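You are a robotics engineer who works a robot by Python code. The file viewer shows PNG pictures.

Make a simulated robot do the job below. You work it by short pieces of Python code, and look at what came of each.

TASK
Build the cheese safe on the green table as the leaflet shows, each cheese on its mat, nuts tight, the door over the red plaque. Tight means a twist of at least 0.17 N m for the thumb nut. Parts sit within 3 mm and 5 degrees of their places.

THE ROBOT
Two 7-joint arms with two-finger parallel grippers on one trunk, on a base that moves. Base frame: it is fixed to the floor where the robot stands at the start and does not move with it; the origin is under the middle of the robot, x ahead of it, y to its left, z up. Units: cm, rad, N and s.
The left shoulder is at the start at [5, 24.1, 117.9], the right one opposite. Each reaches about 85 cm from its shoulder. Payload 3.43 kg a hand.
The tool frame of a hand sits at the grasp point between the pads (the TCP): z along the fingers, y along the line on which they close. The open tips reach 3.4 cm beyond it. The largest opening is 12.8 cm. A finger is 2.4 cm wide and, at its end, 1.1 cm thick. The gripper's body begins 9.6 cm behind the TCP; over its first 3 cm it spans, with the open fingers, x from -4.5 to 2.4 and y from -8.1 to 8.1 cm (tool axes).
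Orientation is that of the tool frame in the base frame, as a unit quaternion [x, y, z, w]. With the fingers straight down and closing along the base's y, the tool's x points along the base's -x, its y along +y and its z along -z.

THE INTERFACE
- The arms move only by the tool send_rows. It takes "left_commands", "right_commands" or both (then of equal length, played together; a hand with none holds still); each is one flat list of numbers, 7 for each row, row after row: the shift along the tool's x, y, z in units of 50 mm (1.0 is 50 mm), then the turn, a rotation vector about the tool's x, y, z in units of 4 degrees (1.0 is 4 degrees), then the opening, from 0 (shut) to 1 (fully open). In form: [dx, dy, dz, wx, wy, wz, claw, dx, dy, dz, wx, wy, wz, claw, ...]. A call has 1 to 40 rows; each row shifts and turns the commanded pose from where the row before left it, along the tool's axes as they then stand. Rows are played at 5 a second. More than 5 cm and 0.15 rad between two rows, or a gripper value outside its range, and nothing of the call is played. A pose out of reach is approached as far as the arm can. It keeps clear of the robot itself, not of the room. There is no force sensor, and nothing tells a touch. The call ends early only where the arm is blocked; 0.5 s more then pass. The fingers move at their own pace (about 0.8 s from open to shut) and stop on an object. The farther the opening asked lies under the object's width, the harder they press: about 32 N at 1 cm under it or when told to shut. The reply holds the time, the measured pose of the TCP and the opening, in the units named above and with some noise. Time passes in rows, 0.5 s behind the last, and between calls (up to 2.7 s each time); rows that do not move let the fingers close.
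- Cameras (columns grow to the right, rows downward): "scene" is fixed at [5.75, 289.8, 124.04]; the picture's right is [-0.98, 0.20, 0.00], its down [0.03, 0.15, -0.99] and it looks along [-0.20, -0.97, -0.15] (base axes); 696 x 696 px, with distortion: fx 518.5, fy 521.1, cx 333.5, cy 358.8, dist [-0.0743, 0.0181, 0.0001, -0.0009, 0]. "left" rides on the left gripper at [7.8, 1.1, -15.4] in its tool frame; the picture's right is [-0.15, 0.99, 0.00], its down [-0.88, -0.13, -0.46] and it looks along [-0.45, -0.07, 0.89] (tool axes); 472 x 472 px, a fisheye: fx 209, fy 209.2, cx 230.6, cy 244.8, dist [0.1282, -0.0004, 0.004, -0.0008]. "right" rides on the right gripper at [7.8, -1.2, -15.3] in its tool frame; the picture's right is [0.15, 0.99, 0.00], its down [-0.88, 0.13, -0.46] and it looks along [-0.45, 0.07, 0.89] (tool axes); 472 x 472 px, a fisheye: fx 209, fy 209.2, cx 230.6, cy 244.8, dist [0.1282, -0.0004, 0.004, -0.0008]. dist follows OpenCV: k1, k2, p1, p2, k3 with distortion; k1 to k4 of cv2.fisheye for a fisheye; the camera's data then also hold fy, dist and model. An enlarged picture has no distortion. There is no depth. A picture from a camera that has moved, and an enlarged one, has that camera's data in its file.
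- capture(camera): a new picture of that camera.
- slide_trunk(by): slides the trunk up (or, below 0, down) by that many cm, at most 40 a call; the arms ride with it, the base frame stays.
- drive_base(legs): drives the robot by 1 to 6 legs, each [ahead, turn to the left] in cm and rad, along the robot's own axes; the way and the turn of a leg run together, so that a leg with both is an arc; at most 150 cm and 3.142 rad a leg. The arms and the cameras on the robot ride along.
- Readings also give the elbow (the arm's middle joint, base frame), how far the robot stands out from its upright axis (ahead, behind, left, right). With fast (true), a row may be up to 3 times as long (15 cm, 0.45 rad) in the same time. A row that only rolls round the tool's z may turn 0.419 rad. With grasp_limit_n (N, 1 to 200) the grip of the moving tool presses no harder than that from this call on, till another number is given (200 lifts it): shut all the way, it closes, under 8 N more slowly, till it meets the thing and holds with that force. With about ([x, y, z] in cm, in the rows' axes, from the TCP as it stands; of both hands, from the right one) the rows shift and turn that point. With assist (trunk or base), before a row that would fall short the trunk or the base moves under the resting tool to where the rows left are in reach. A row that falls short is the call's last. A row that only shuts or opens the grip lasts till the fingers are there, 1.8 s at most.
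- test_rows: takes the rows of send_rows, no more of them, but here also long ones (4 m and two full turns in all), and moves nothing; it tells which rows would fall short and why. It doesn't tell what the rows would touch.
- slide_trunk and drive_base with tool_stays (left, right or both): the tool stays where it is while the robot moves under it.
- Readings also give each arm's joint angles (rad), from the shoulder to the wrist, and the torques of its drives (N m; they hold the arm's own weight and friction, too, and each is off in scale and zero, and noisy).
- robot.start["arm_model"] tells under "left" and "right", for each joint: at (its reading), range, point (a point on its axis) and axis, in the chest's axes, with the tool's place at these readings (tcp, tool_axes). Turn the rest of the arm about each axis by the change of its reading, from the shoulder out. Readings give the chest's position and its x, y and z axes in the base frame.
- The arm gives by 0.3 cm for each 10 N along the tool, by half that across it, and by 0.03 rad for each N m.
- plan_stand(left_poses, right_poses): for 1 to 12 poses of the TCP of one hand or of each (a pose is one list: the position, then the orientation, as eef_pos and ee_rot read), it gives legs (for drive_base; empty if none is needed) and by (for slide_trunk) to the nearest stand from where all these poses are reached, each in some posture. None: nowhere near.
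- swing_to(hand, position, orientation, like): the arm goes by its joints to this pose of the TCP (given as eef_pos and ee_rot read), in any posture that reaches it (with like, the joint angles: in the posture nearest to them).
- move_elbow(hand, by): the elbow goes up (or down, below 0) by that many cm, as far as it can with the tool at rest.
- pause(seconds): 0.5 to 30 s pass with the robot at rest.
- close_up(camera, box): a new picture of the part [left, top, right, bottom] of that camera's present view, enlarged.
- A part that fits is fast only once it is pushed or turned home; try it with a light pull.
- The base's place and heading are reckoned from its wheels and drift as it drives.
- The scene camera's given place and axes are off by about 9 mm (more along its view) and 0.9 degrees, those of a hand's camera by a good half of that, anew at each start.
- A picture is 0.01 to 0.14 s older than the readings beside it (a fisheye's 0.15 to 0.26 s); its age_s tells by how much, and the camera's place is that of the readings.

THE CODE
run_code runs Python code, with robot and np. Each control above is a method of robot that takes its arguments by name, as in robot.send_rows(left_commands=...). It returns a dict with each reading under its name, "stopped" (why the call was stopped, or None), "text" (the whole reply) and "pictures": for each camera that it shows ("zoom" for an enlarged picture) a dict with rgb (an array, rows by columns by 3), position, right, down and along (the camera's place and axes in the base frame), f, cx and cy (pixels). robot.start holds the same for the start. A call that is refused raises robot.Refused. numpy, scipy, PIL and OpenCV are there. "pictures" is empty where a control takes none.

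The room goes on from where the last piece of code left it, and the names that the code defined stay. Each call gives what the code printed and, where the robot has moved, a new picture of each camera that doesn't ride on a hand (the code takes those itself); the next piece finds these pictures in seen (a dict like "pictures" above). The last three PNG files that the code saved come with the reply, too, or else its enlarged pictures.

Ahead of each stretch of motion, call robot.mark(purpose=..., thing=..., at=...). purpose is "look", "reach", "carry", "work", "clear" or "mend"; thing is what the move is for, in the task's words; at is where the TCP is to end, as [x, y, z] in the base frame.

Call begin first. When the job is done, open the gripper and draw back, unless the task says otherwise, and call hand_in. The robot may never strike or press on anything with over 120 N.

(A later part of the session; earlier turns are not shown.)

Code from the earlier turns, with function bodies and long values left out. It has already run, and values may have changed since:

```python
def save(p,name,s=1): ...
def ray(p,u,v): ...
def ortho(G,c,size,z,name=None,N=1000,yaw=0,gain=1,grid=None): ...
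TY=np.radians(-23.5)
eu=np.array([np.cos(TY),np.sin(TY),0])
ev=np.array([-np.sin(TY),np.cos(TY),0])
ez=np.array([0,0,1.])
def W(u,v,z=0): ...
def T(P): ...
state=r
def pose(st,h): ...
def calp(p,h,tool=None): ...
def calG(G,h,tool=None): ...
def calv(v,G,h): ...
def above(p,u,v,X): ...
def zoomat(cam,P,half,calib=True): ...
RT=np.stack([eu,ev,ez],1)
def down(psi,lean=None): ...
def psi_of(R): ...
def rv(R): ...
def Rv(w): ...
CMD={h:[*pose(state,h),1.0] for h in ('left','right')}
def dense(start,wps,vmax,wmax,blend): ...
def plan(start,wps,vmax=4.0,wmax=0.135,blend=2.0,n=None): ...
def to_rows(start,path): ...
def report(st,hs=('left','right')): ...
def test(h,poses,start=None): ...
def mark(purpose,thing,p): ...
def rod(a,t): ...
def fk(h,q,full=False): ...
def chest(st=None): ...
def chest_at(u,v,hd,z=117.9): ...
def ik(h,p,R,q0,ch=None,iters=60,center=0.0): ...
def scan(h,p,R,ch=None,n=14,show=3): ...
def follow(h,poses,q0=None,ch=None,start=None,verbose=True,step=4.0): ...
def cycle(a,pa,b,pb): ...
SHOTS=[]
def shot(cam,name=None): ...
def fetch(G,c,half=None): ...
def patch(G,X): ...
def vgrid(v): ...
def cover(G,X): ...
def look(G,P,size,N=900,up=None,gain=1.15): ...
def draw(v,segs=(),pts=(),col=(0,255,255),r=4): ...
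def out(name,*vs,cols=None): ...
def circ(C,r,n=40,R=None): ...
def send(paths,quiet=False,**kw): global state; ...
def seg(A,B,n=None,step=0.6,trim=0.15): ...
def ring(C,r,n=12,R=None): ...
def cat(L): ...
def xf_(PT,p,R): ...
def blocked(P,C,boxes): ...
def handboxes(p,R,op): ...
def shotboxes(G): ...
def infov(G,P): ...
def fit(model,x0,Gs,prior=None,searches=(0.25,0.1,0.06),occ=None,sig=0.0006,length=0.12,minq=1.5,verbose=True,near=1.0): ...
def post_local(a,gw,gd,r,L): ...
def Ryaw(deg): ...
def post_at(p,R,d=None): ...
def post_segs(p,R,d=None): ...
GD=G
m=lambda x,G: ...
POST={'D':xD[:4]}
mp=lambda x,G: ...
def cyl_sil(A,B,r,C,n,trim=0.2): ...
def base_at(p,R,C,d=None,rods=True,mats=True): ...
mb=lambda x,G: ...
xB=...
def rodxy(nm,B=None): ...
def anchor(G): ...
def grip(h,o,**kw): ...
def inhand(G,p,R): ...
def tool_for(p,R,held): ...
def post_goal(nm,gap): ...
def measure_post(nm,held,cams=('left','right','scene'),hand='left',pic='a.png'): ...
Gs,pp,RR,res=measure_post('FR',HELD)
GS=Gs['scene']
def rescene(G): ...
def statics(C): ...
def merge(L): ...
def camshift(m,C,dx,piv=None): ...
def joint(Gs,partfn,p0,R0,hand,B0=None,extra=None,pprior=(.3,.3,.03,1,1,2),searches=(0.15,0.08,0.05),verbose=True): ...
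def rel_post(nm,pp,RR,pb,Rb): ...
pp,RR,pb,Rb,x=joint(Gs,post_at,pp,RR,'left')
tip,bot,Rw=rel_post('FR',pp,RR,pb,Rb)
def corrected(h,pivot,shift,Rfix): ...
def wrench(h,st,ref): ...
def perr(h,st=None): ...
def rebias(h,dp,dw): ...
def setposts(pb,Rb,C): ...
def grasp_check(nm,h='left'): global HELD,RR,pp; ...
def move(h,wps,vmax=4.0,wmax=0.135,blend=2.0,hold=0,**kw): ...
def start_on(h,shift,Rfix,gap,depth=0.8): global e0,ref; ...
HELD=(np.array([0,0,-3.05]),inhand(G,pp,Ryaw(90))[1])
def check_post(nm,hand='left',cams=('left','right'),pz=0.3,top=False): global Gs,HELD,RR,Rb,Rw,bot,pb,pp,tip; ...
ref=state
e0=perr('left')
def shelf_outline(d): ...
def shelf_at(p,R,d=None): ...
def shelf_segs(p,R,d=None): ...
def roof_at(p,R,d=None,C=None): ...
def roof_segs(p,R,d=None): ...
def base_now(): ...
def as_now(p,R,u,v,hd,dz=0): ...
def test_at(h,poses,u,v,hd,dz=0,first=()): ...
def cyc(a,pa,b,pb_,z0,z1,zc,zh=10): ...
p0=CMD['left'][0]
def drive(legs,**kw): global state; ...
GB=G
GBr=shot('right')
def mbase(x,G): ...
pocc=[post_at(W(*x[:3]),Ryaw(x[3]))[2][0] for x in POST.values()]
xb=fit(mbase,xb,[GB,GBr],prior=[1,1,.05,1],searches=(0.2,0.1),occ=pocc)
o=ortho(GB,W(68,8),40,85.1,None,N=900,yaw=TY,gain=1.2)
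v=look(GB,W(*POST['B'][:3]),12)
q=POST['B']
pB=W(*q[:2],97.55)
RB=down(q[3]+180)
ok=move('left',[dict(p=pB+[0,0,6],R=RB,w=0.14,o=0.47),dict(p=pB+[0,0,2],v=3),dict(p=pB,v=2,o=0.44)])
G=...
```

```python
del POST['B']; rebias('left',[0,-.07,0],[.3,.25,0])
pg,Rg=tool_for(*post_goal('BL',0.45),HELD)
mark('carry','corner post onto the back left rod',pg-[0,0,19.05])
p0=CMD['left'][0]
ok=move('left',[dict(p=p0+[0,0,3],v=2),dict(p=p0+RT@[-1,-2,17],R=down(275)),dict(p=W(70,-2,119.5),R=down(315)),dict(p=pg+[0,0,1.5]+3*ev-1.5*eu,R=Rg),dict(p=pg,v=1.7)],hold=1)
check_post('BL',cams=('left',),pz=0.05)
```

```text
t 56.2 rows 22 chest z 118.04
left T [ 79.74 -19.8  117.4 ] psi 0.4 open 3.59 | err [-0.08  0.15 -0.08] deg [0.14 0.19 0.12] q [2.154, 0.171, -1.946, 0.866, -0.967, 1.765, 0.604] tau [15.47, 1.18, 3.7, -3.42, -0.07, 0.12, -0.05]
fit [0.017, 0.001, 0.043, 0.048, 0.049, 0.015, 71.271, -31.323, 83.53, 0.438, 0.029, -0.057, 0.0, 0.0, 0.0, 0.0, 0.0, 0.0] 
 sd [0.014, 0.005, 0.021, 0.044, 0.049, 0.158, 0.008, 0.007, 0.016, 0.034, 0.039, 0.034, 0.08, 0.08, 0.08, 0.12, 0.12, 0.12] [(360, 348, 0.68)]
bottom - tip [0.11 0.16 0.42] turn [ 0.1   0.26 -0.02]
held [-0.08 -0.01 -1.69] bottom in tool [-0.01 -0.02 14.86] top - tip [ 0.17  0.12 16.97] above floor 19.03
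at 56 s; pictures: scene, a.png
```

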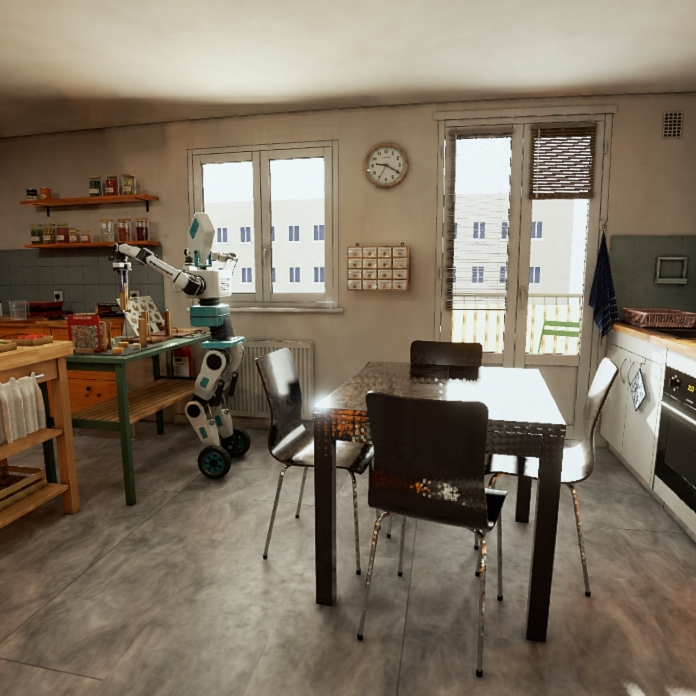

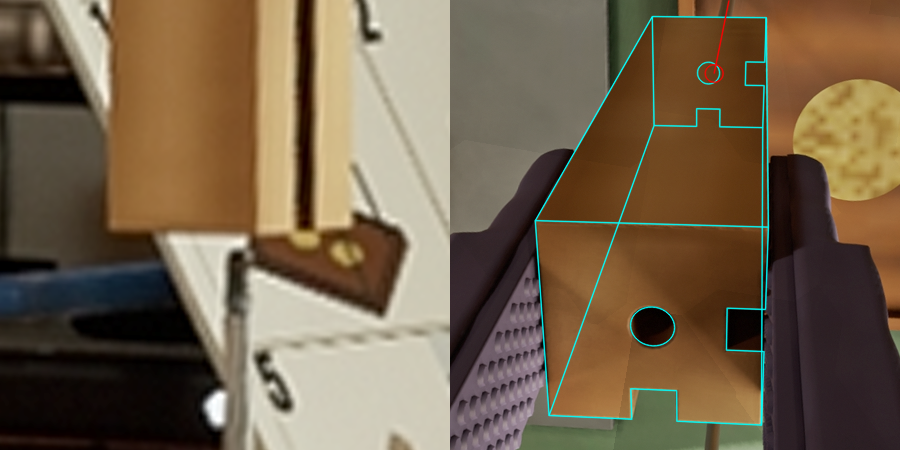

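```python
mark('work','corner post down the back left rod',CMD['left'][0]-[0,0,19.05])
free=start_on('left',RT@[-.11,-.15,0],Rv(RT@np.radians([-.1,-.24,0])),0.42)
if free:
    ok=move('left',[dict(p=CMD['left'][0]-[0,0,7],v=1.4)],blend=1.0,hold=1)
    print('lag',perr('left')-e0,'wrench',wrench('left',state,ref))
check_post('BL',cams=('left',))
```

```text
t 57.5 rows 4 chest z 118.04
left T [ 79.53 -19.91 116.11] psi 0.3 open 3.59 | err [-0.12  0.17 -0.15] deg [ 0.24 -0.16  0.01] q [2.15, 0.197, -1.95, 0.935, -0.976, 1.724, 0.637] tau [15.53, 1.73, 3.99, -3.24, -0.13, -0.07, 0.02]
lag [-0.03  0.01 -0.07] wrench (array([ 3.85, -1.51,  1.67]), array([ 0.57,  1.06, -0.02]))
NOTE {'stopped in row 7 (left hand)': 'the arm was blocked; the commanded pose is now the measured one'}
STOP stopped in row 7 (left hand): the arm was blocked; the commanded pose is now the measured one
left T [ 79.66 -19.96 112.7 ] psi 0.4 open 3.59 | err [0.01 0.11 3.44] deg [ 0.5  -1.39  0.12] q [2.135, 0.243, -1.986, 1.065, -0.993, 1.611, 0.688] tau [15.26, 0.96, 4.37, -4.6, -0.61, -0.37, -0.04]
lag [ 0.09 -0.04  3.52] wrench (array([-8.28,  2.3 , -1.77]), array([-0.26, -1.33,  0.1 ]))
fit [0.054, -0.083, 0.263, 0.034, 0.575, 2.368, 71.552, -31.3, 83.482, 0.187, -0.005, -0.885, 0.0, 0.0, 0.0, 0.0, 0.0, 0.0] 
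 sd [0.02, 0.007, 0.042, 0.037, 0.103, 0.218, 0.008, 0.012, 0.02, 0.04, 0.043, 0.036, 0.08, 0.08, 0.08, 0.12, 0.12, 0.12] [(233, 225, 0.75)]
bottom - tip [ 0.44 -0.01 -4.12] turn [ 0.5  -0.24  2.65]
held [-0.02  0.07 -1.95] bottom in tool [-0.12  0.03 14.6 ] top - tip [ 0.12 -0.16 12.43] above floor 14.60
at 59 s; pictures: scene, a.png
```

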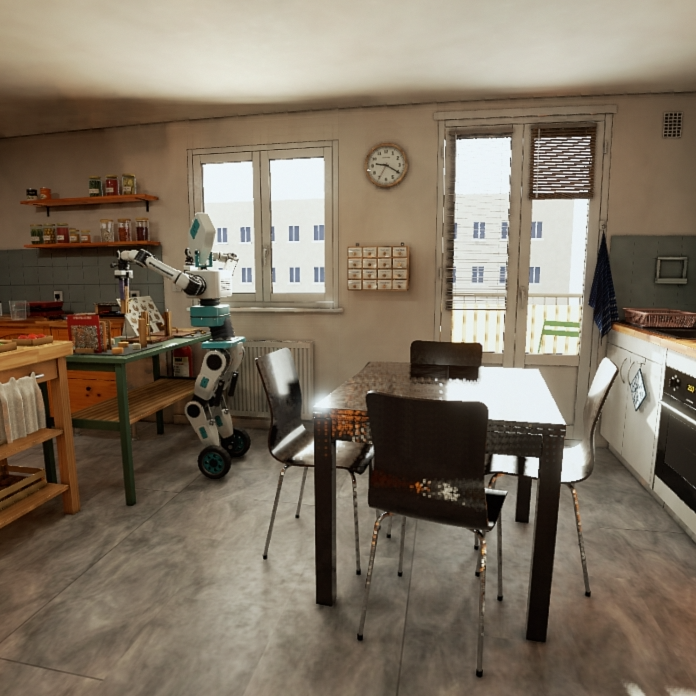

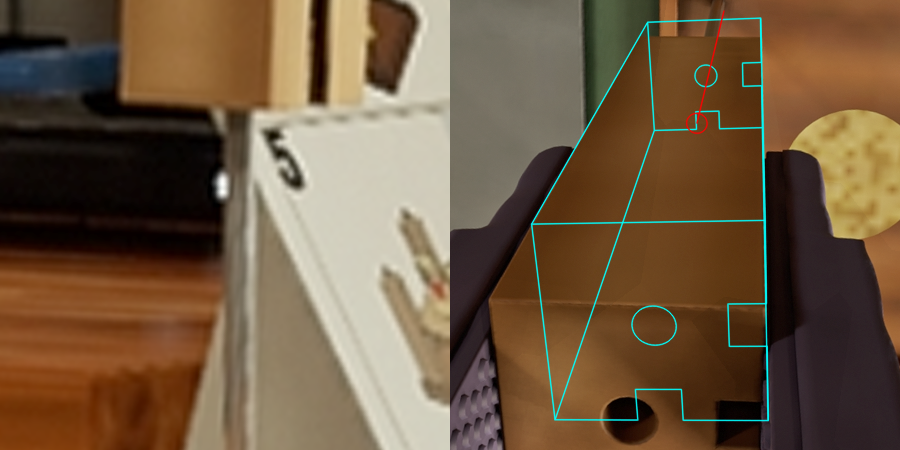

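```python
G=Gs['left']; anchor(G)
v=look(G,pp*.75+bot*.25,9,N=450)
tp_,tR=G['tool']; d=tR.T@ray(v,179,420); c=tR.T@(v['position']-tp_); s=(0.0-c[0])/d[0]; print(c+s*d)
HELD=(np.array([0,0,(c+s*d)[2]]),np.diag([-1.,-1,1])@np.diag([1.,-1,-1])); print(HELD[1])
check_post('BL',cams=('left',))
Gr=shot('right'); S=shot('scene')
a=look(S,rodxy('FL')+[0,0,17],6,N=600); b=look(Gr,rodxy('FR')+[0,0,17.7],4,N=600,up=ez); c_=look(GD,rodxy('BL',xB[:4])+[0,0,17.7],4,N=600,up=ez)
out('b.png',a,b,c_)
```

```text
[ 0.    0.02 -4.56]
[[-1.  0.  0.]
 [ 0.  1.  0.]
 [ 0.  0. -1.]]
fit [-0.107, 0.008, -0.176, 0.079, 0.084, -0.289, 71.531, -31.251, 83.571, 0.261, -0.004, -0.785, 0.0, 0.0, 0.0, 0.0, 0.0, 0.0] 
 sd [0.011, 0.004, 0.016, 0.041, 0.039, 0.155, 0.008, 0.012, 0.02, 0.041, 0.044, 0.04, 0.08, 0.08, 0.08, 0.12, 0.12, 0.12] [(257, 241, 0.76)]
bottom - tip [ 0.36 -0.03 -1.77] turn [ 0.47 -0.59 -0.11]
held [-0.11 -0.01 -4.38] bottom in tool [-0.13 -0.03 12.17] top - tip [-0.03 -0.16 14.78] above floor 16.95
at 59 s; pictures: a.png, b.png
```

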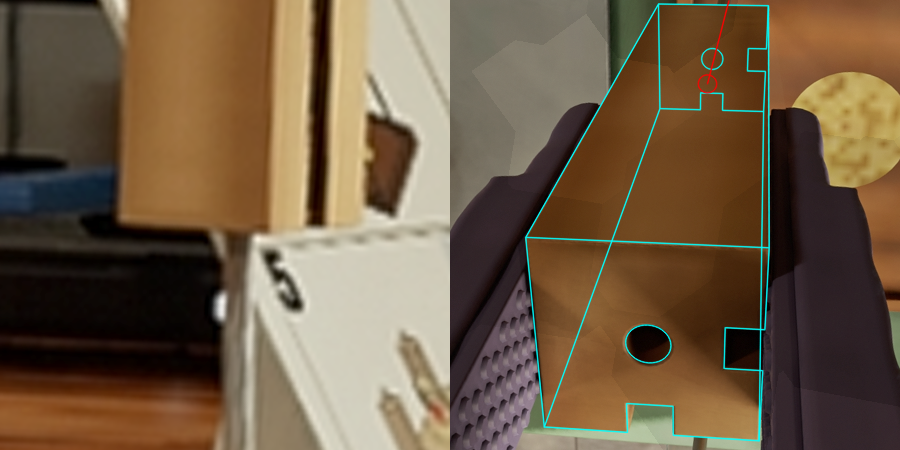

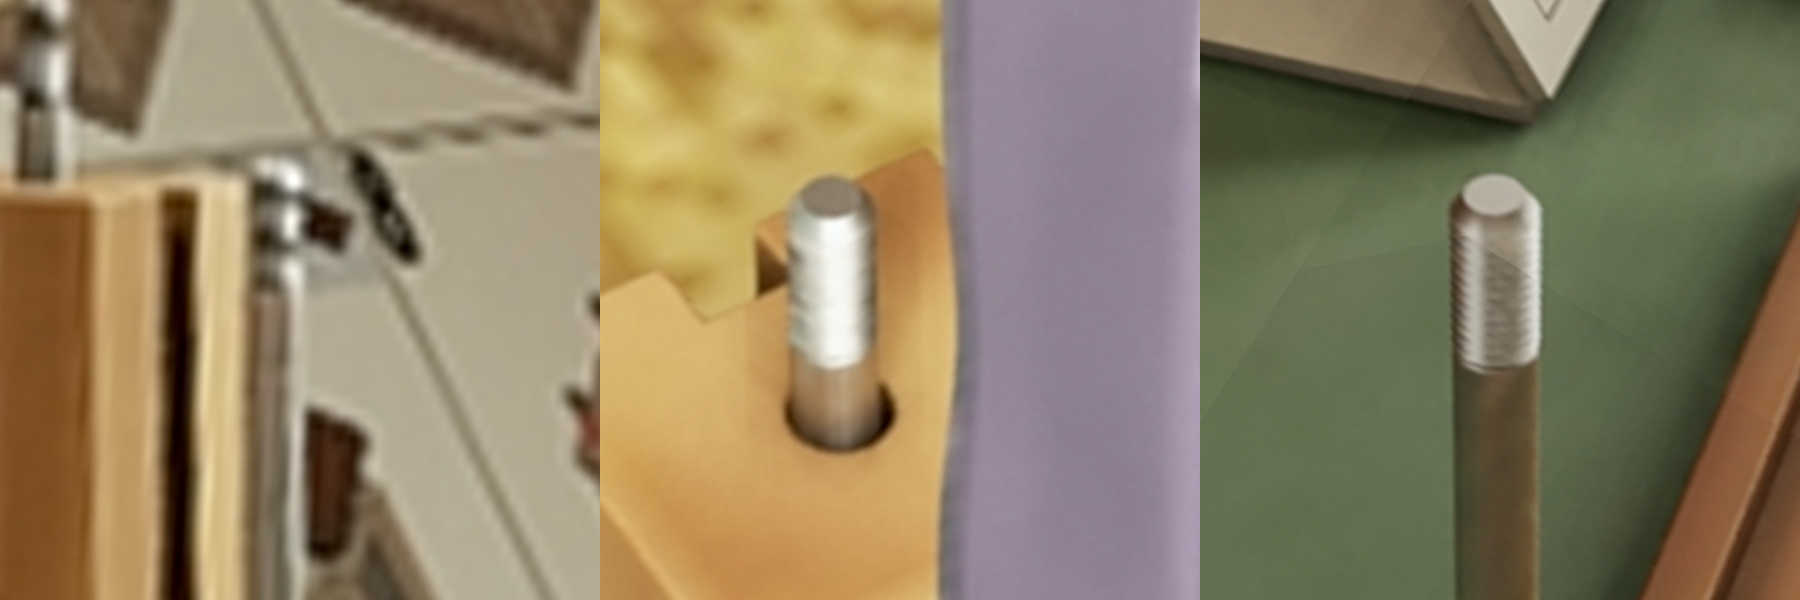

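```python
def pause(s=0.5):
    global state
    state=robot.pause(seconds=s); return state
mark('mend','corner post stuck on the back left rod',CMD['left'][0])
st_b=state; pause(); report(state,['left']); print(wrench('left',state,ref))
check_post('BL',cams=('left',),pz=0.05); anchor(Gs['left'])
```

```text
left T [ 79.73 -20.   112.72] psi 0.7 open 3.59 | err [-0.01  0.05  0.04] deg [-0.2   0.55  0.22] q [2.129, 0.237, -1.986, 1.051, -0.988, 1.62, 0.682] tau [16.1, 0.96, 4.8, -4.23, -0.43, -0.66, -0.03]
(array([-3.82,  1.77, -1.44]), array([ 0.09, -0.13,  0.07]))
fit [0.008, -0.002, 0.009, 0.01, 0.023, 0.053, 71.407, -31.244, 83.592, -0.139, 0.065, 0.208, 0.0, 0.0, 0.0, 0.0, 0.0, 0.0] 
 sd [0.011, 0.005, 0.017, 0.044, 0.044, 0.192, 0.007, 0.007, 0.014, 0.032, 0.039, 0.03, 0.08, 0.08, 0.08, 0.12, 0.12, 0.12] [(328, 316, 0.67)]
bottom - tip [ 0.03  0.05 -1.64] turn [ 0.24 -1.04  0.51]
held [-0.1  -0.01 -4.39] bottom in tool [-0.13 -0.03 12.16] top - tip [-0.21 -0.03 14.9 ] above floor 16.94
at 60 s; pictures: scene, a.png
```

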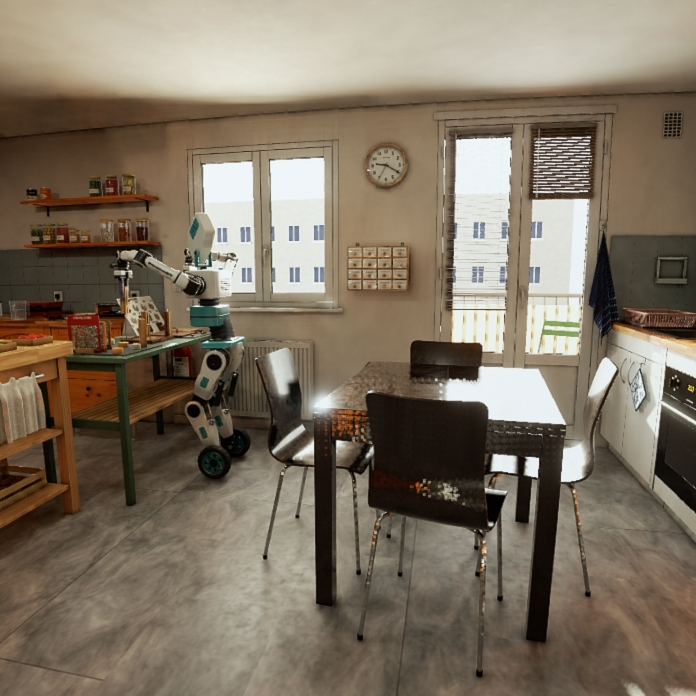

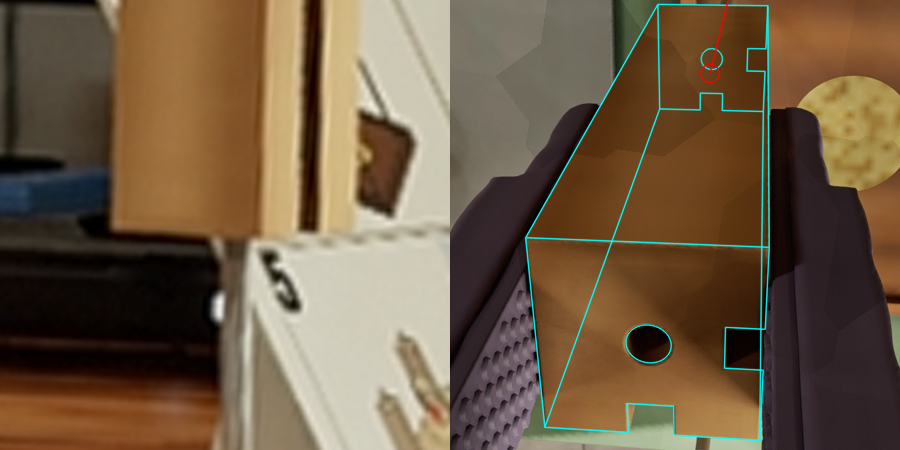

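```python
BASE=np.array([71.41,-31.24,83.55,-0.1])
pn,Rn=corrected('left',bot,RT@[-.13,-.02,0.55],Rw@RR.T)
ok=move('left',[dict(p=pn,R=Rn,n=1.5)],blend=0.5,hold=1); print(wrench('left',state,ref))
check_post('BL',cams=('left',),pz=0.05)
```

```text
t 60.4 rows 3 chest z 117.79
left T [ 79.79 -19.81 113.36] psi 0.1 open 3.59 | err [-0.1   0.17  0.12] deg [ 0.11 -0.55 -0.03] q [2.128, 0.227, -1.981, 1.016, -0.983, 1.642, 0.658] tau [16.12, 1.41, 4.59, -3.45, -0.44, -0.42, 0.0]
(array([ 2.62, -0.51,  0.53]), array([0.46, 1.21, 0.05]))
fit [0.001, 0.002, -0.002, -0.013, -0.005, -0.028, 71.293, -31.094, 83.802, -0.801, -0.034, -0.009, 0.0, 0.0, 0.0, 0.0, 0.0, 0.0] 
 sd [0.011, 0.005, 0.015, 0.044, 0.041, 0.164, 0.006, 0.007, 0.014, 0.033, 0.037, 0.029, 0.08, 0.08, 0.08, 0.12, 0.12, 0.12] [(341, 330, 0.65)]
bottom - tip [ 0.05  0.05 -1.29] turn [ 0.21 -0.42  0.66]
held [-0.1  -0.01 -4.39] bottom in tool [-0.13 -0.03 12.16] top - tip [-0.07  0.   15.26] above floor 17.31
at 60 s; pictures: scene, a.png
```

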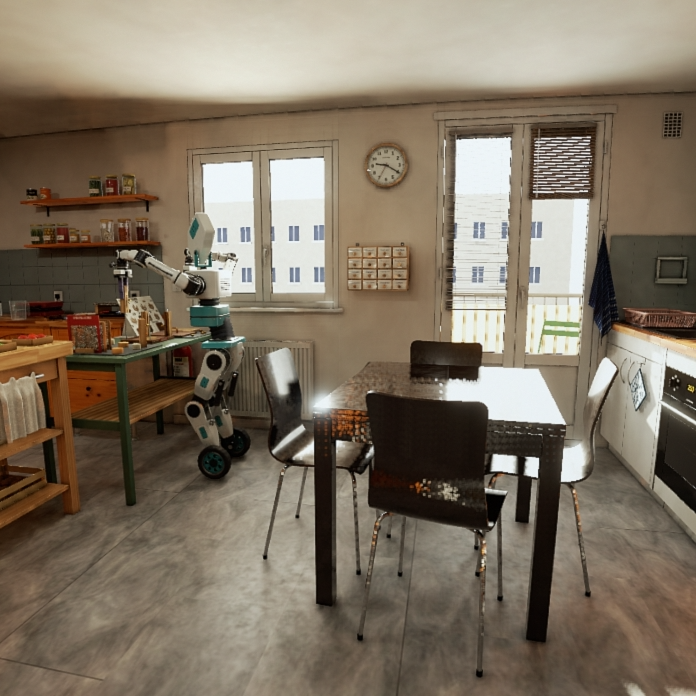

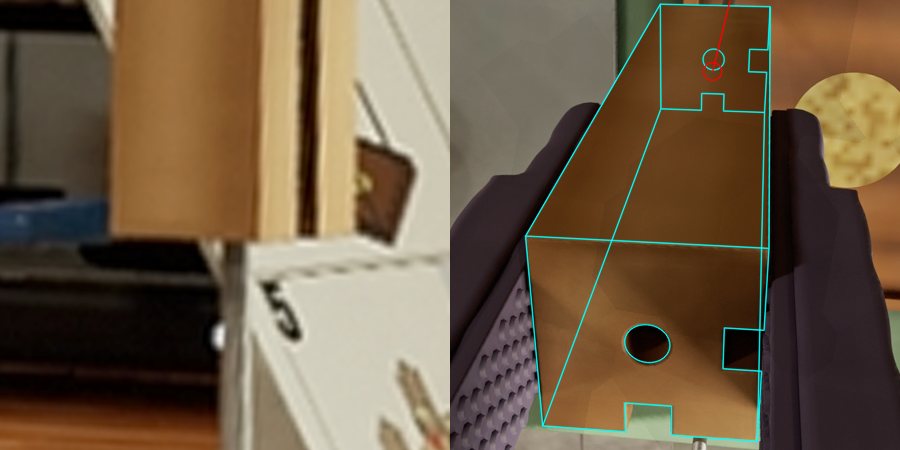

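```python
Gr2=shot('right')
def mbase6(x,G):
    pb,Rb=W(*x[:3]),Rv(RT@np.radians([x[4],x[5],0]))@Ryaw(x[3]); return merge([base_at(pb,Rb,G['full']['position'])]+setposts(pb,Rb,None))
for GG in (GBr,Gr,Gr2):
    print(GG['clock']); fit(mbase6,[71.35,-31.2,83.6,-0.2,0,0],[GG],prior=[1,1,1,2,2,2],searches=(0.4,0.2,0.1))
for GG in [g for g in SHOTS if g['cam']=='left'][-4:]:
    print('left',GG['clock']); fit(mbase6,[71.35,-31.2,83.6,-0.2,0,0],[GG],prior=[1,1,1,2,2,2],searches=(0.4,0.2,0.1),occ=post_at(*[GG['tool'][0]+GG['tool'][1]@HELD[0],GG['tool'][1]@HELD[1]])[2])
S2=shot('scene'); a=look(S2,W(72,-25,90),30,N=900); b=look(GS,W(72,-25,90),30,N=900); out('a.png',a,b)
```

```text
47.3
fit [71.352, -31.298, 83.575, 0.385, 0.034, 0.096] 
 sd [0.013, 0.019, 0.026, 0.027, 0.037, 0.042] [(159, 151, 0.63)]
59.2
fit [71.042, -31.457, 83.986, -0.18, 0.115, -0.021] 
 sd [0.012, 0.017, 0.027, 0.031, 0.041, 0.039] [(159, 151, 0.64)]
60.4
fit [71.498, -31.154, 83.567, -0.231, 0.033, 0.071] 
 sd [0.012, 0.019, 0.025, 0.027, 0.038, 0.042] [(162, 155, 0.59)]
left 59.2
fit [71.802, -30.948, 83.563, -0.601, 0.769, -1.276] 
 sd [0.007, 0.007, 0.013, 0.031, 0.041, 0.031] [(269, 224, 0.72)]
left 59.2
fit [71.798, -30.952, 83.556, -0.603, 0.779, -1.27] 
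 sd [0.007, 0.007, 0.013, 0.03, 0.041, 0.031] [(269, 226, 0.7)]
left 59.8
fit [71.4, -31.243, 83.596, -0.142, 0.09, 0.23] 
 sd [0.007, 0.007, 0.014, 0.032, 0.039, 0.03] [(271, 240, 0.67)]
left 60.4
fit [71.29, -31.096, 83.805, -0.794, -0.037, -0.002] 
 sd [0.006, 0.007, 0.014, 0.033, 0.04, 0.031] [(278, 240, 0.68)]
at 60 s; pictures: a.png
```

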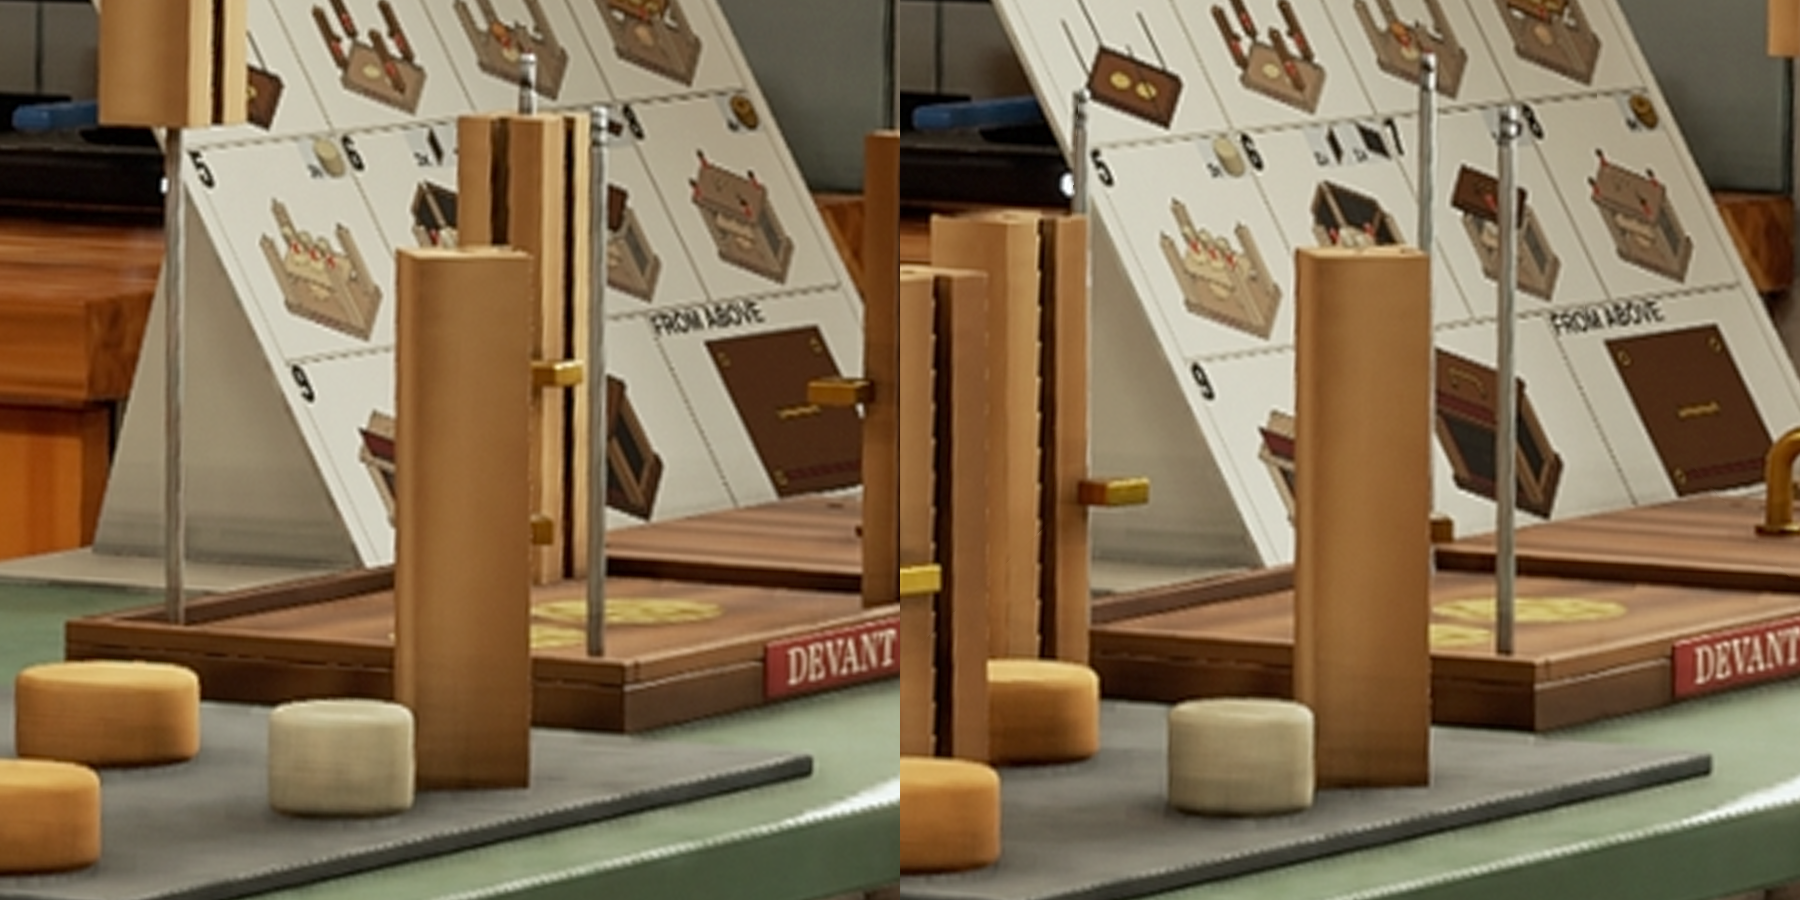

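```python
BASE=np.array([71.45,-31.2,83.55,-0.2])
pause(); report(state,['left']); print(wrench('left',state,ref))
check_post('BL',cams=('left',),pz=0.05)
```

```text
left T [ 79.78 -19.81 113.35] psi 0.1 open 3.59 | err [-0.11  0.17  0.11] deg [ 0.11 -0.55 -0.03] q [2.128, 0.227, -1.981, 1.018, -0.984, 1.642, 0.658] tau [16.17, 1.35, 4.31, -3.68, -0.38, -0.32, 0.01]
(array([ 0.78, -0.11, -0.29]), array([ 0.23,  0.68, -0.  ]))
fit [-0.003, 0.0, -0.005, -0.001, -0.01, -0.006, 71.381, -31.189, 83.556, -0.297, 0.016, -0.037, 0.0, 0.0, 0.0, 0.0, 0.0, 0.0] 
 sd [0.012, 0.004, 0.016, 0.044, 0.042, 0.158, 0.007, 0.008, 0.015, 0.034, 0.037, 0.031, 0.08, 0.08, 0.08, 0.12, 0.12, 0.12] [(344, 328, 0.68)]
bottom - tip [ 0.07  0.09 -1.07] turn [ 0.19 -0.42  0.14]
held [-0.11 -0.01 -4.39] bottom in tool [-0.13 -0.03 12.16] top - tip [-0.07  0.03 15.48] above floor 17.53
at 61 s; pictures: scene, a.png
```

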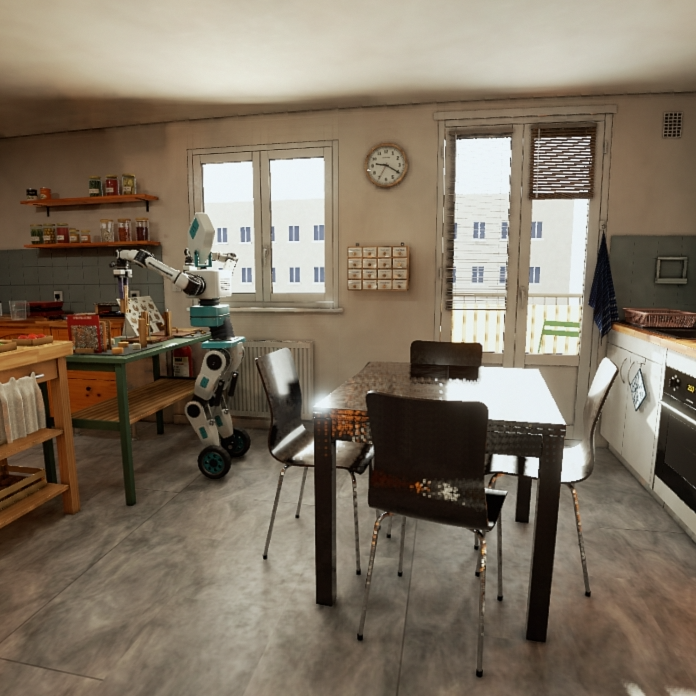

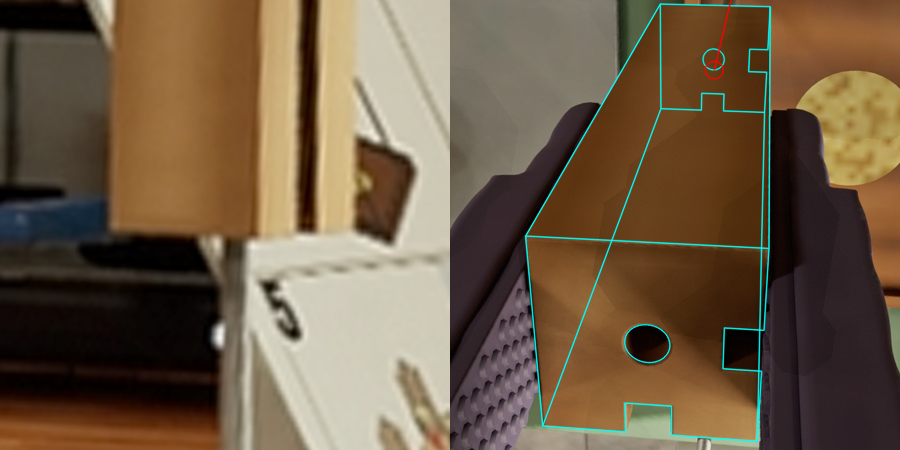

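```python
BASE=np.array([71.40,-31.19,83.55,-0.27])
pn,Rn=corrected('left',bot,RT@[-.11,-.13,-0.15],Rv(RT@np.radians([-.15,.35,-.1])))
ok=move('left',[dict(p=pn,R=Rn,n=1)],blend=0.01-0.0099,hold=2) if False else send({'left':[(pn,Rn,0.0)]*4})
print(wrench('left',state,ref))
check_post('BL',cams=('left',),pz=0.05)
```

```text
t 61.9 rows 4 chest z 117.79
left T [ 79.91 -19.94 113.11] psi 0.2 open 3.59 | err [0.06 0.14 0.02] deg [ 0.19 -0.57  0.18] q [2.122, 0.222, -1.979, 1.007, -0.981, 1.646, 0.656] tau [15.76, -0.02, 4.41, -2.99, 0.26, -0.36, 0.04]
(array([1.26, 2.67, 0.31]), array([-0.12,  0.48, -0.1 ]))
fit [-0.02, 0.006, -0.025, -0.016, -0.063, -0.068, 71.42, -31.08, 83.413, -0.308, 0.343, -0.123, 0.0, 0.0, 0.0, 0.0, 0.0, 0.0] 
 sd [0.014, 0.005, 0.02, 0.049, 0.046, 0.186, 0.007, 0.007, 0.013, 0.031, 0.042, 0.032, 0.08, 0.08, 0.08, 0.12, 0.12, 0.12] [(336, 326, 0.68)]
bottom - tip [ 0.02 -0.   -1.25] turn [-0.26 -0.02  0.12]
held [-0.13 -0.01 -4.36] bottom in tool [-0.13 -0.03 12.19] top - tip [-0.03 -0.03 15.3 ] above floor 17.43
at 62 s; pictures: scene, a.png
```

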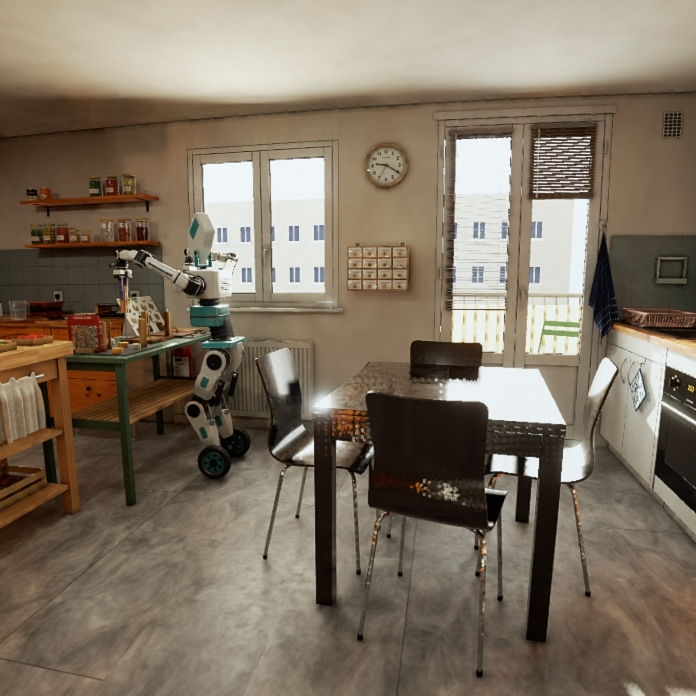

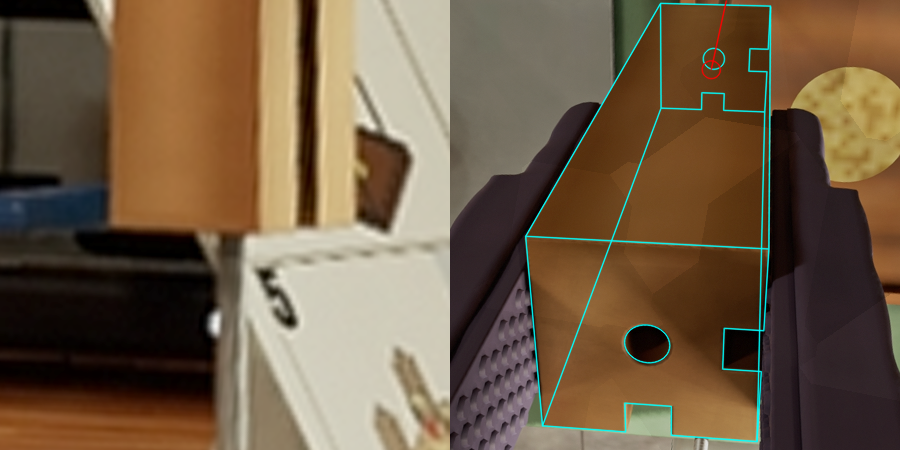

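```python
def probe(h,d,v=0.4,tol=0.22,hold=1):
    global ref,e0
    ref=state; e0=perr(h)
    ok=move(h,[dict(p=CMD[h][0]-[0,0,d],v=v)],blend=0.01,hold=hold,quiet=True)
    lag=perr(h)-e0; F=wrench(h,state,ref); print('lag',lag,'wrench',F,'tau',state[h+'_joint torques']); return ok and lag[2]<tol and F[0][2]<4
mark('work','corner post down the back left rod',CMD['left'][0]-[0,0,17.4])
free=probe('left',0.8)
if free:
    ok=move('left',[dict(p=CMD['left'][0]-[0,0,2],v=0.8)],blend=0.5,hold=2)
    print('lag',perr('left')-e0,'wrench',wrench('left',state,ref))
else: pause()
check_post('BL',cams=('left',),pz=0.1)
```

```text
lag [-0.12 -0.06  0.64] wrench (array([-1.57,  0.15, 11.31]), array([ 0.57, -0.5 ,  0.14])) tau [9.49, -0.48, 2.57, -1.35, 0.63, -0.52, -0.03]
fit [0.014, -0.005, 0.017, 0.02, 0.04, 0.013, 71.446, -31.238, 83.485, -0.239, 0.002, -0.026, 0.0, 0.0, 0.0, 0.0, 0.0, 0.0] 
 sd [0.012, 0.004, 0.017, 0.043, 0.042, 0.162, 0.007, 0.007, 0.014, 0.031, 0.037, 0.029, 0.08, 0.08, 0.08, 0.12, 0.12, 0.12] [(333, 321, 0.66)]
bottom - tip [ 0.   -0.02 -1.31] turn [ 0.17 -0.4   0.21]
held [-0.11 -0.01 -4.38] bottom in tool [-0.13 -0.03 12.17] top - tip [-0.12 -0.07 15.24] above floor 17.29
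at 63 s; pictures: scene, a.png
```

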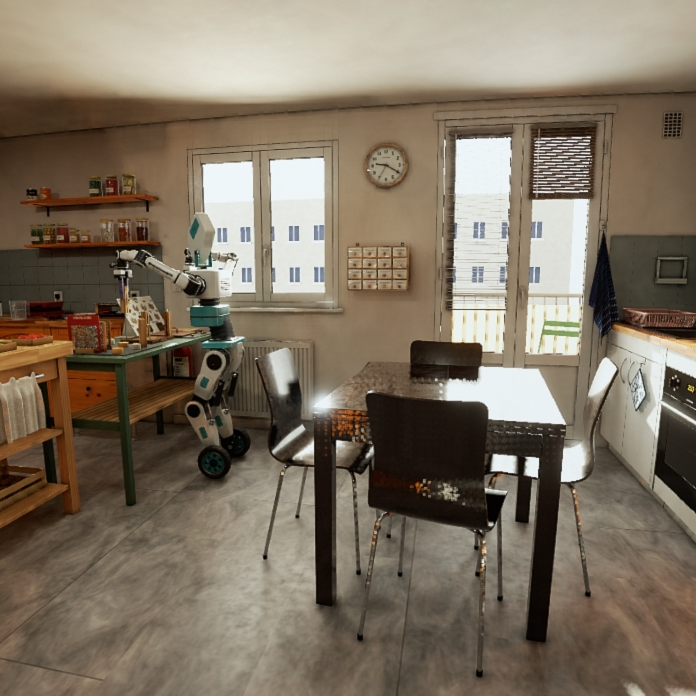

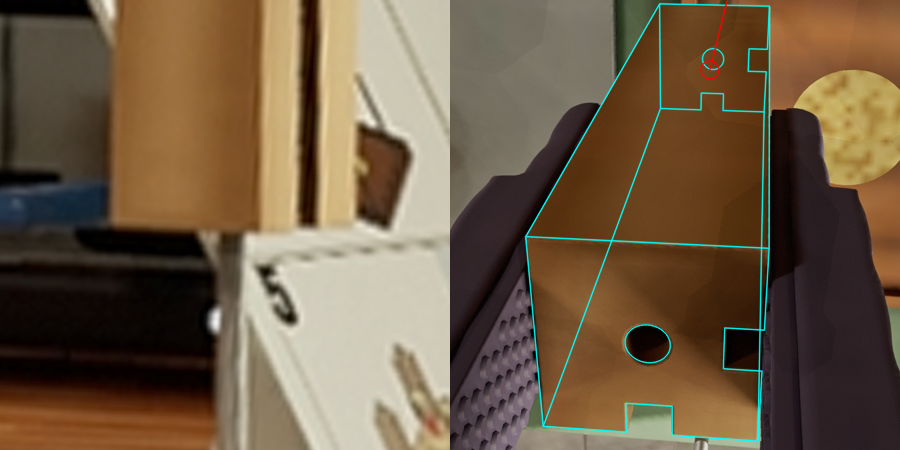

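```python
p,R,o=CMD['left']
P=[(p+RT@d,R,0.0) for d in ([0,0.03,0.3],[0.03,0.1,0.3],[0.06,0.17,0.3],[0.06,0.17,0.3],[0.04,0.1,0.2],[0.04,0.1,0.1],[0.04,0.1,0.1],[0.04,0.1,0.1])]
mark('mend','corner post past the shoulder of the rod',P[-1][0])
ok=send({'left':P}); print('lag',perr('left')-e0,'wrench',wrench('left',state,ref))
check_post('BL',cams=('left',),pz=0.1)
```

```text
t 65.0 rows 8 chest z 117.87
left T [ 79.81 -19.95 112.95] psi 0.3 open 3.59 | err [-0.09  0.02  0.56] deg [ 0.15 -0.92  0.32] q [2.122, 0.229, -1.977, 1.018, -0.984, 1.639, 0.66] tau [10.25, 0.0, 2.38, -1.54, 0.33, -0.31, -0.02]
lag [-0.14 -0.11  0.54] wrench (array([-0.46, -1.17, 10.31]), array([ 0.49, -0.21,  0.12]))
fit [0.0, 0.001, 0.001, 0.001, -0.002, 0.005, 71.389, -31.172, 83.48, -0.238, 0.099, -0.018, 0.0, 0.0, 0.0, 0.0, 0.0, 0.0] 
 sd [0.014, 0.005, 0.019, 0.052, 0.045, 0.192, 0.007, 0.007, 0.013, 0.031, 0.044, 0.03, 0.08, 0.08, 0.08, 0.12, 0.12, 0.12] [(330, 320, 0.66)]
bottom - tip [ 0.01 -0.02 -1.32] turn [-0.02 -0.36  0.14]
held [-0.11 -0.01 -4.38] bottom in tool [-0.13 -0.03 12.17] top - tip [-0.1  -0.04 15.23] above floor 17.31
at 65 s; pictures: scene, a.png
```

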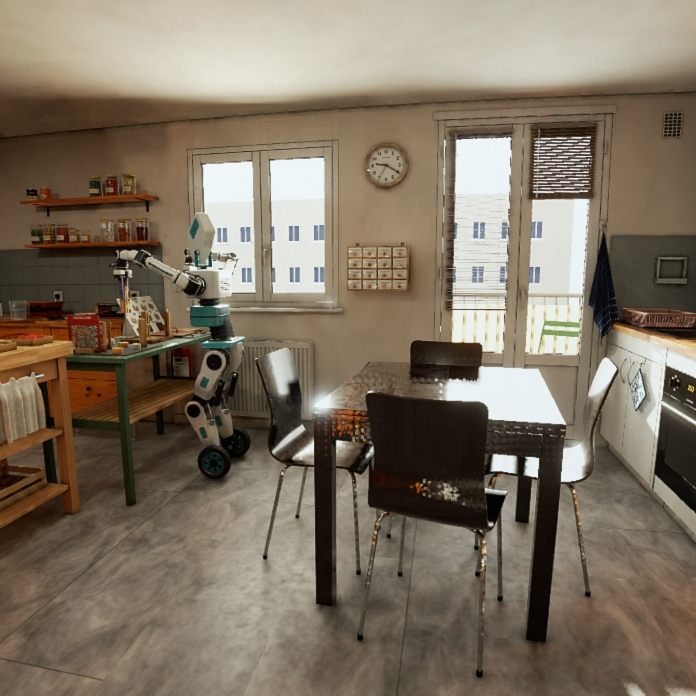

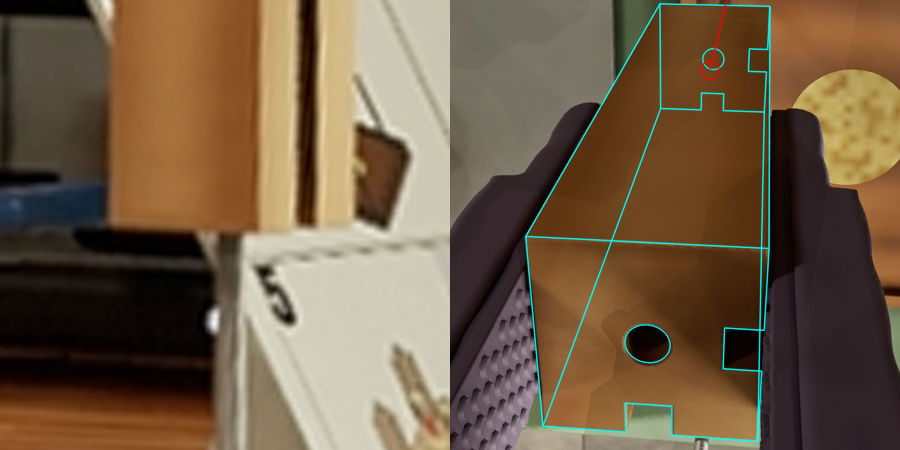

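```python
p,R,o=CMD['left']
ok=send({'left':[(p+[0,0,0.75],R,0.0)]*4}); print('lag',perr('left')-e0,'wrench',wrench('left',state,ref))
check_post('BL',cams=('left',),pz=0.05)
```

```text
t 65.9 rows 4 chest z 117.96
left T [ 79.95 -19.74 113.09] psi 0.1 open 3.59 | err [ 0.06  0.24 -0.05] deg [-0.06 -0.5   0.07] q [2.121, 0.227, -1.976, 1.009, -0.981, 1.648, 0.654] tau [15.96, 1.39, 4.62, -3.64, 0.06, -0.08, -0.03]
lag [ 0.    0.1  -0.07] wrench (array([-0.71, -2.58, -1.26]), array([ 0.55, -0.32,  0.15]))
fit [-0.006, 0.003, -0.009, -0.027, -0.015, 0.057, 71.409, -31.014, 83.59, -0.308, 0.051, 0.056, 0.0, 0.0, 0.0, 0.0, 0.0, 0.0] 
 sd [0.014, 0.005, 0.018, 0.051, 0.044, 0.184, 0.007, 0.007, 0.012, 0.031, 0.039, 0.031, 0.08, 0.08, 0.08, 0.12, 0.12, 0.12] [(338, 327, 0.66)]
bottom - tip [-0.03 -0.03 -1.27] turn [-0.16 -0.04  0.14]
held [-0.12 -0.01 -4.37] bottom in tool [-0.13 -0.03 12.18] top - tip [-0.02  0.   15.28] above floor 17.33
at 66 s; pictures: scene, a.png
```

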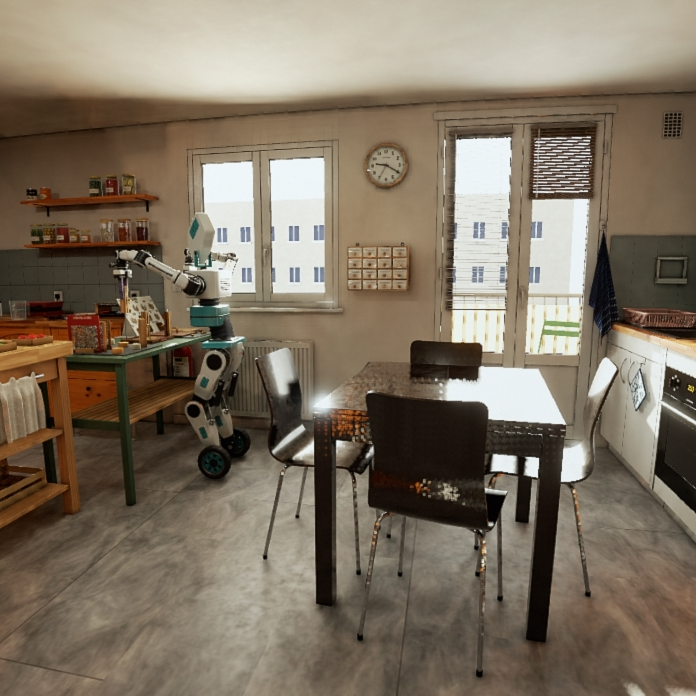

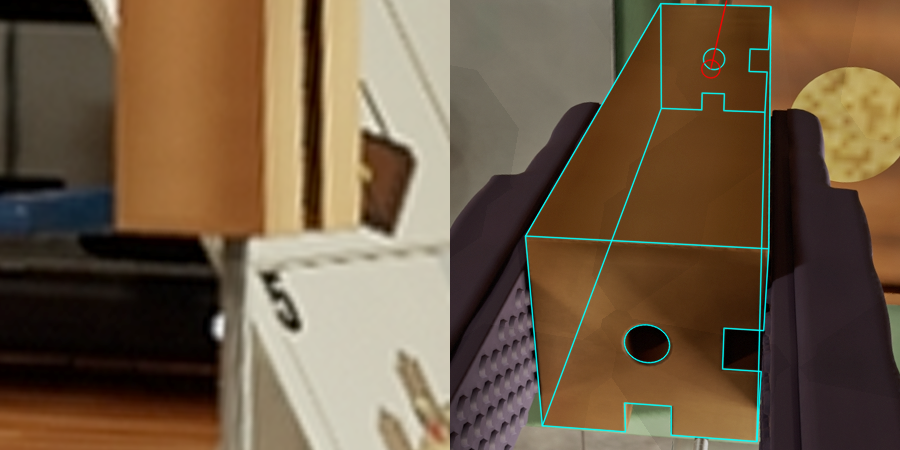

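```python
p,R,o=CMD['left']; ref=state; e0=perr('left')
P=[(p+RT@d,R,0.0) for d in ([0.04,0.09,0.15],[0.05,0.1,0.15],[0.05,0.1,0.15],[0.05,0.1,0.05],[0.05,0.11,-0.05],[0.05,0.12,-0.15],[0.05,0.12,-0.3],[0.05,0.12,-0.45],[0.05,0.12,-0.45],[0.05,0.12,-0.45])]
ok=send({'left':P}); print('lag',perr('left')-e0,'wrench',wrench('left',state,ref))
check_post('BL',cams=('left',),pz=0.05)
```

```text
t 68.0 rows 10 chest z 117.93
left T [ 79.82 -19.88 113.02] psi 0.2 open 3.59 | err [-0.12 -0.03  0.33] deg [-0.12 -0.75  0.19] q [2.119, 0.23, -1.974, 1.011, -0.984, 1.644, 0.653] tau [13.11, 0.47, 3.03, -2.58, -0.09, -0.09, 0.01]
lag [-0.18 -0.27  0.38] wrench (array([-0.63,  0.96,  5.82]), array([-0.46, -0.02, -0.08]))
fit [0.008, -0.006, 0.015, 0.025, 0.026, -0.034, 71.407, -31.202, 83.523, -0.258, 0.052, -0.07, 0.0, 0.0, 0.0, 0.0, 0.0, 0.0] 
 sd [0.012, 0.004, 0.016, 0.044, 0.041, 0.171, 0.007, 0.007, 0.014, 0.033, 0.043, 0.031, 0.08, 0.08, 0.08, 0.12, 0.12, 0.12] [(338, 326, 0.67)]
bottom - tip [ 0.06  0.07 -1.3 ] turn [-0.24 -0.11  0.18]
held [-0.11 -0.01 -4.38] bottom in tool [-0.13 -0.03 12.17] top - tip [ 0.01  0.13 15.25] above floor 17.32
at 68 s; pictures: scene, a.png
```

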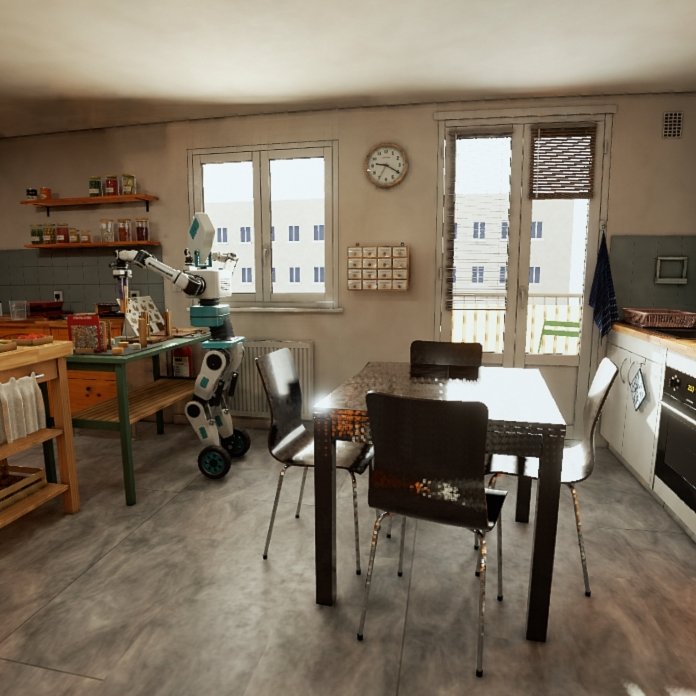

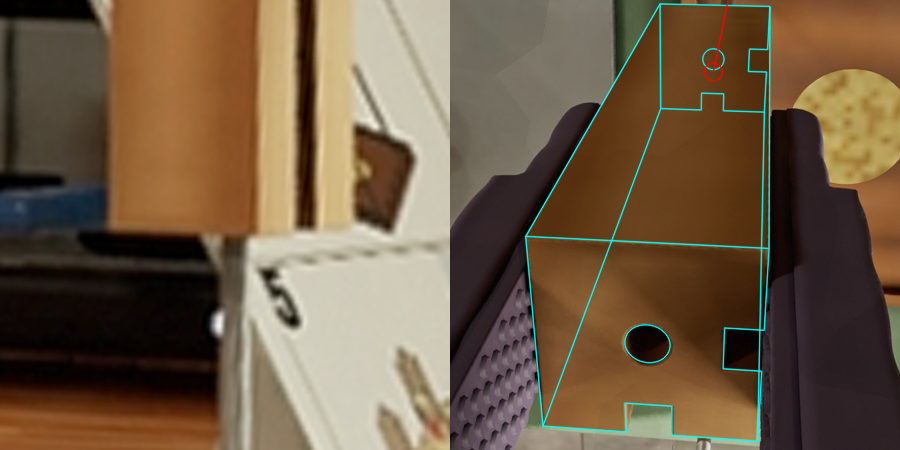

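```python
p,R,o=CMD['left']
P=[(p+RT@d,R,0.0) for d in ([0,0,0.25],[-0.03,-0.04,0.25],[-0.06,-0.08,0.24],[-0.09,-0.12,0.23],[-0.12,-0.16,0.22],[-0.14,-0.19,0.2],[-0.1,-0.13,0.17],[-0.05,-0.07,0.1],[-0.05,-0.06,-0.05],[-0.05,-0.06,-0.05],[-0.05,-0.06,-0.05])]
ok=send({'left':P}); print('lag',perr('left')-e0,'wrench',wrench('left',state,ref))
check_post('BL',cams=('left',),pz=0.05)
```

```text
t 70.3 rows 11 chest z 117.93
left T [ 79.87 -19.77 113.11] psi 0.2 open 3.59 | err [-0.02  0.14  0.47] deg [ 0.04 -0.95  0.19] q [2.121, 0.23, -1.974, 1.016, -0.988, 1.641, 0.658] tau [11.54, 0.09, 2.72, -2.13, 0.31, 0.03, -0.01]
lag [-0.08 -0.1   0.52] wrench (array([-1.61,  1.77,  7.88]), array([-0.4 , -0.58, -0.06]))
fit [0.001, 0.001, -0.001, -0.007, 0.002, 0.038, 71.47, -31.162, 83.507, -0.238, 0.064, -0.033, 0.0, 0.0, 0.0, 0.0, 0.0, 0.0] 
 sd [0.012, 0.004, 0.016, 0.044, 0.04, 0.158, 0.007, 0.007, 0.014, 0.033, 0.043, 0.03, 0.08, 0.08, 0.08, 0.12, 0.12, 0.12] [(344, 330, 0.67)]
bottom - tip [ 0.05  0.07 -1.29] turn [-0.08 -0.31  0.22]
held [-0.11 -0.01 -4.38] bottom in tool [-0.13 -0.03 12.17] top - tip [-0.04  0.07 15.26] above floor 17.33
at 70 s; pictures: scene, a.png
```

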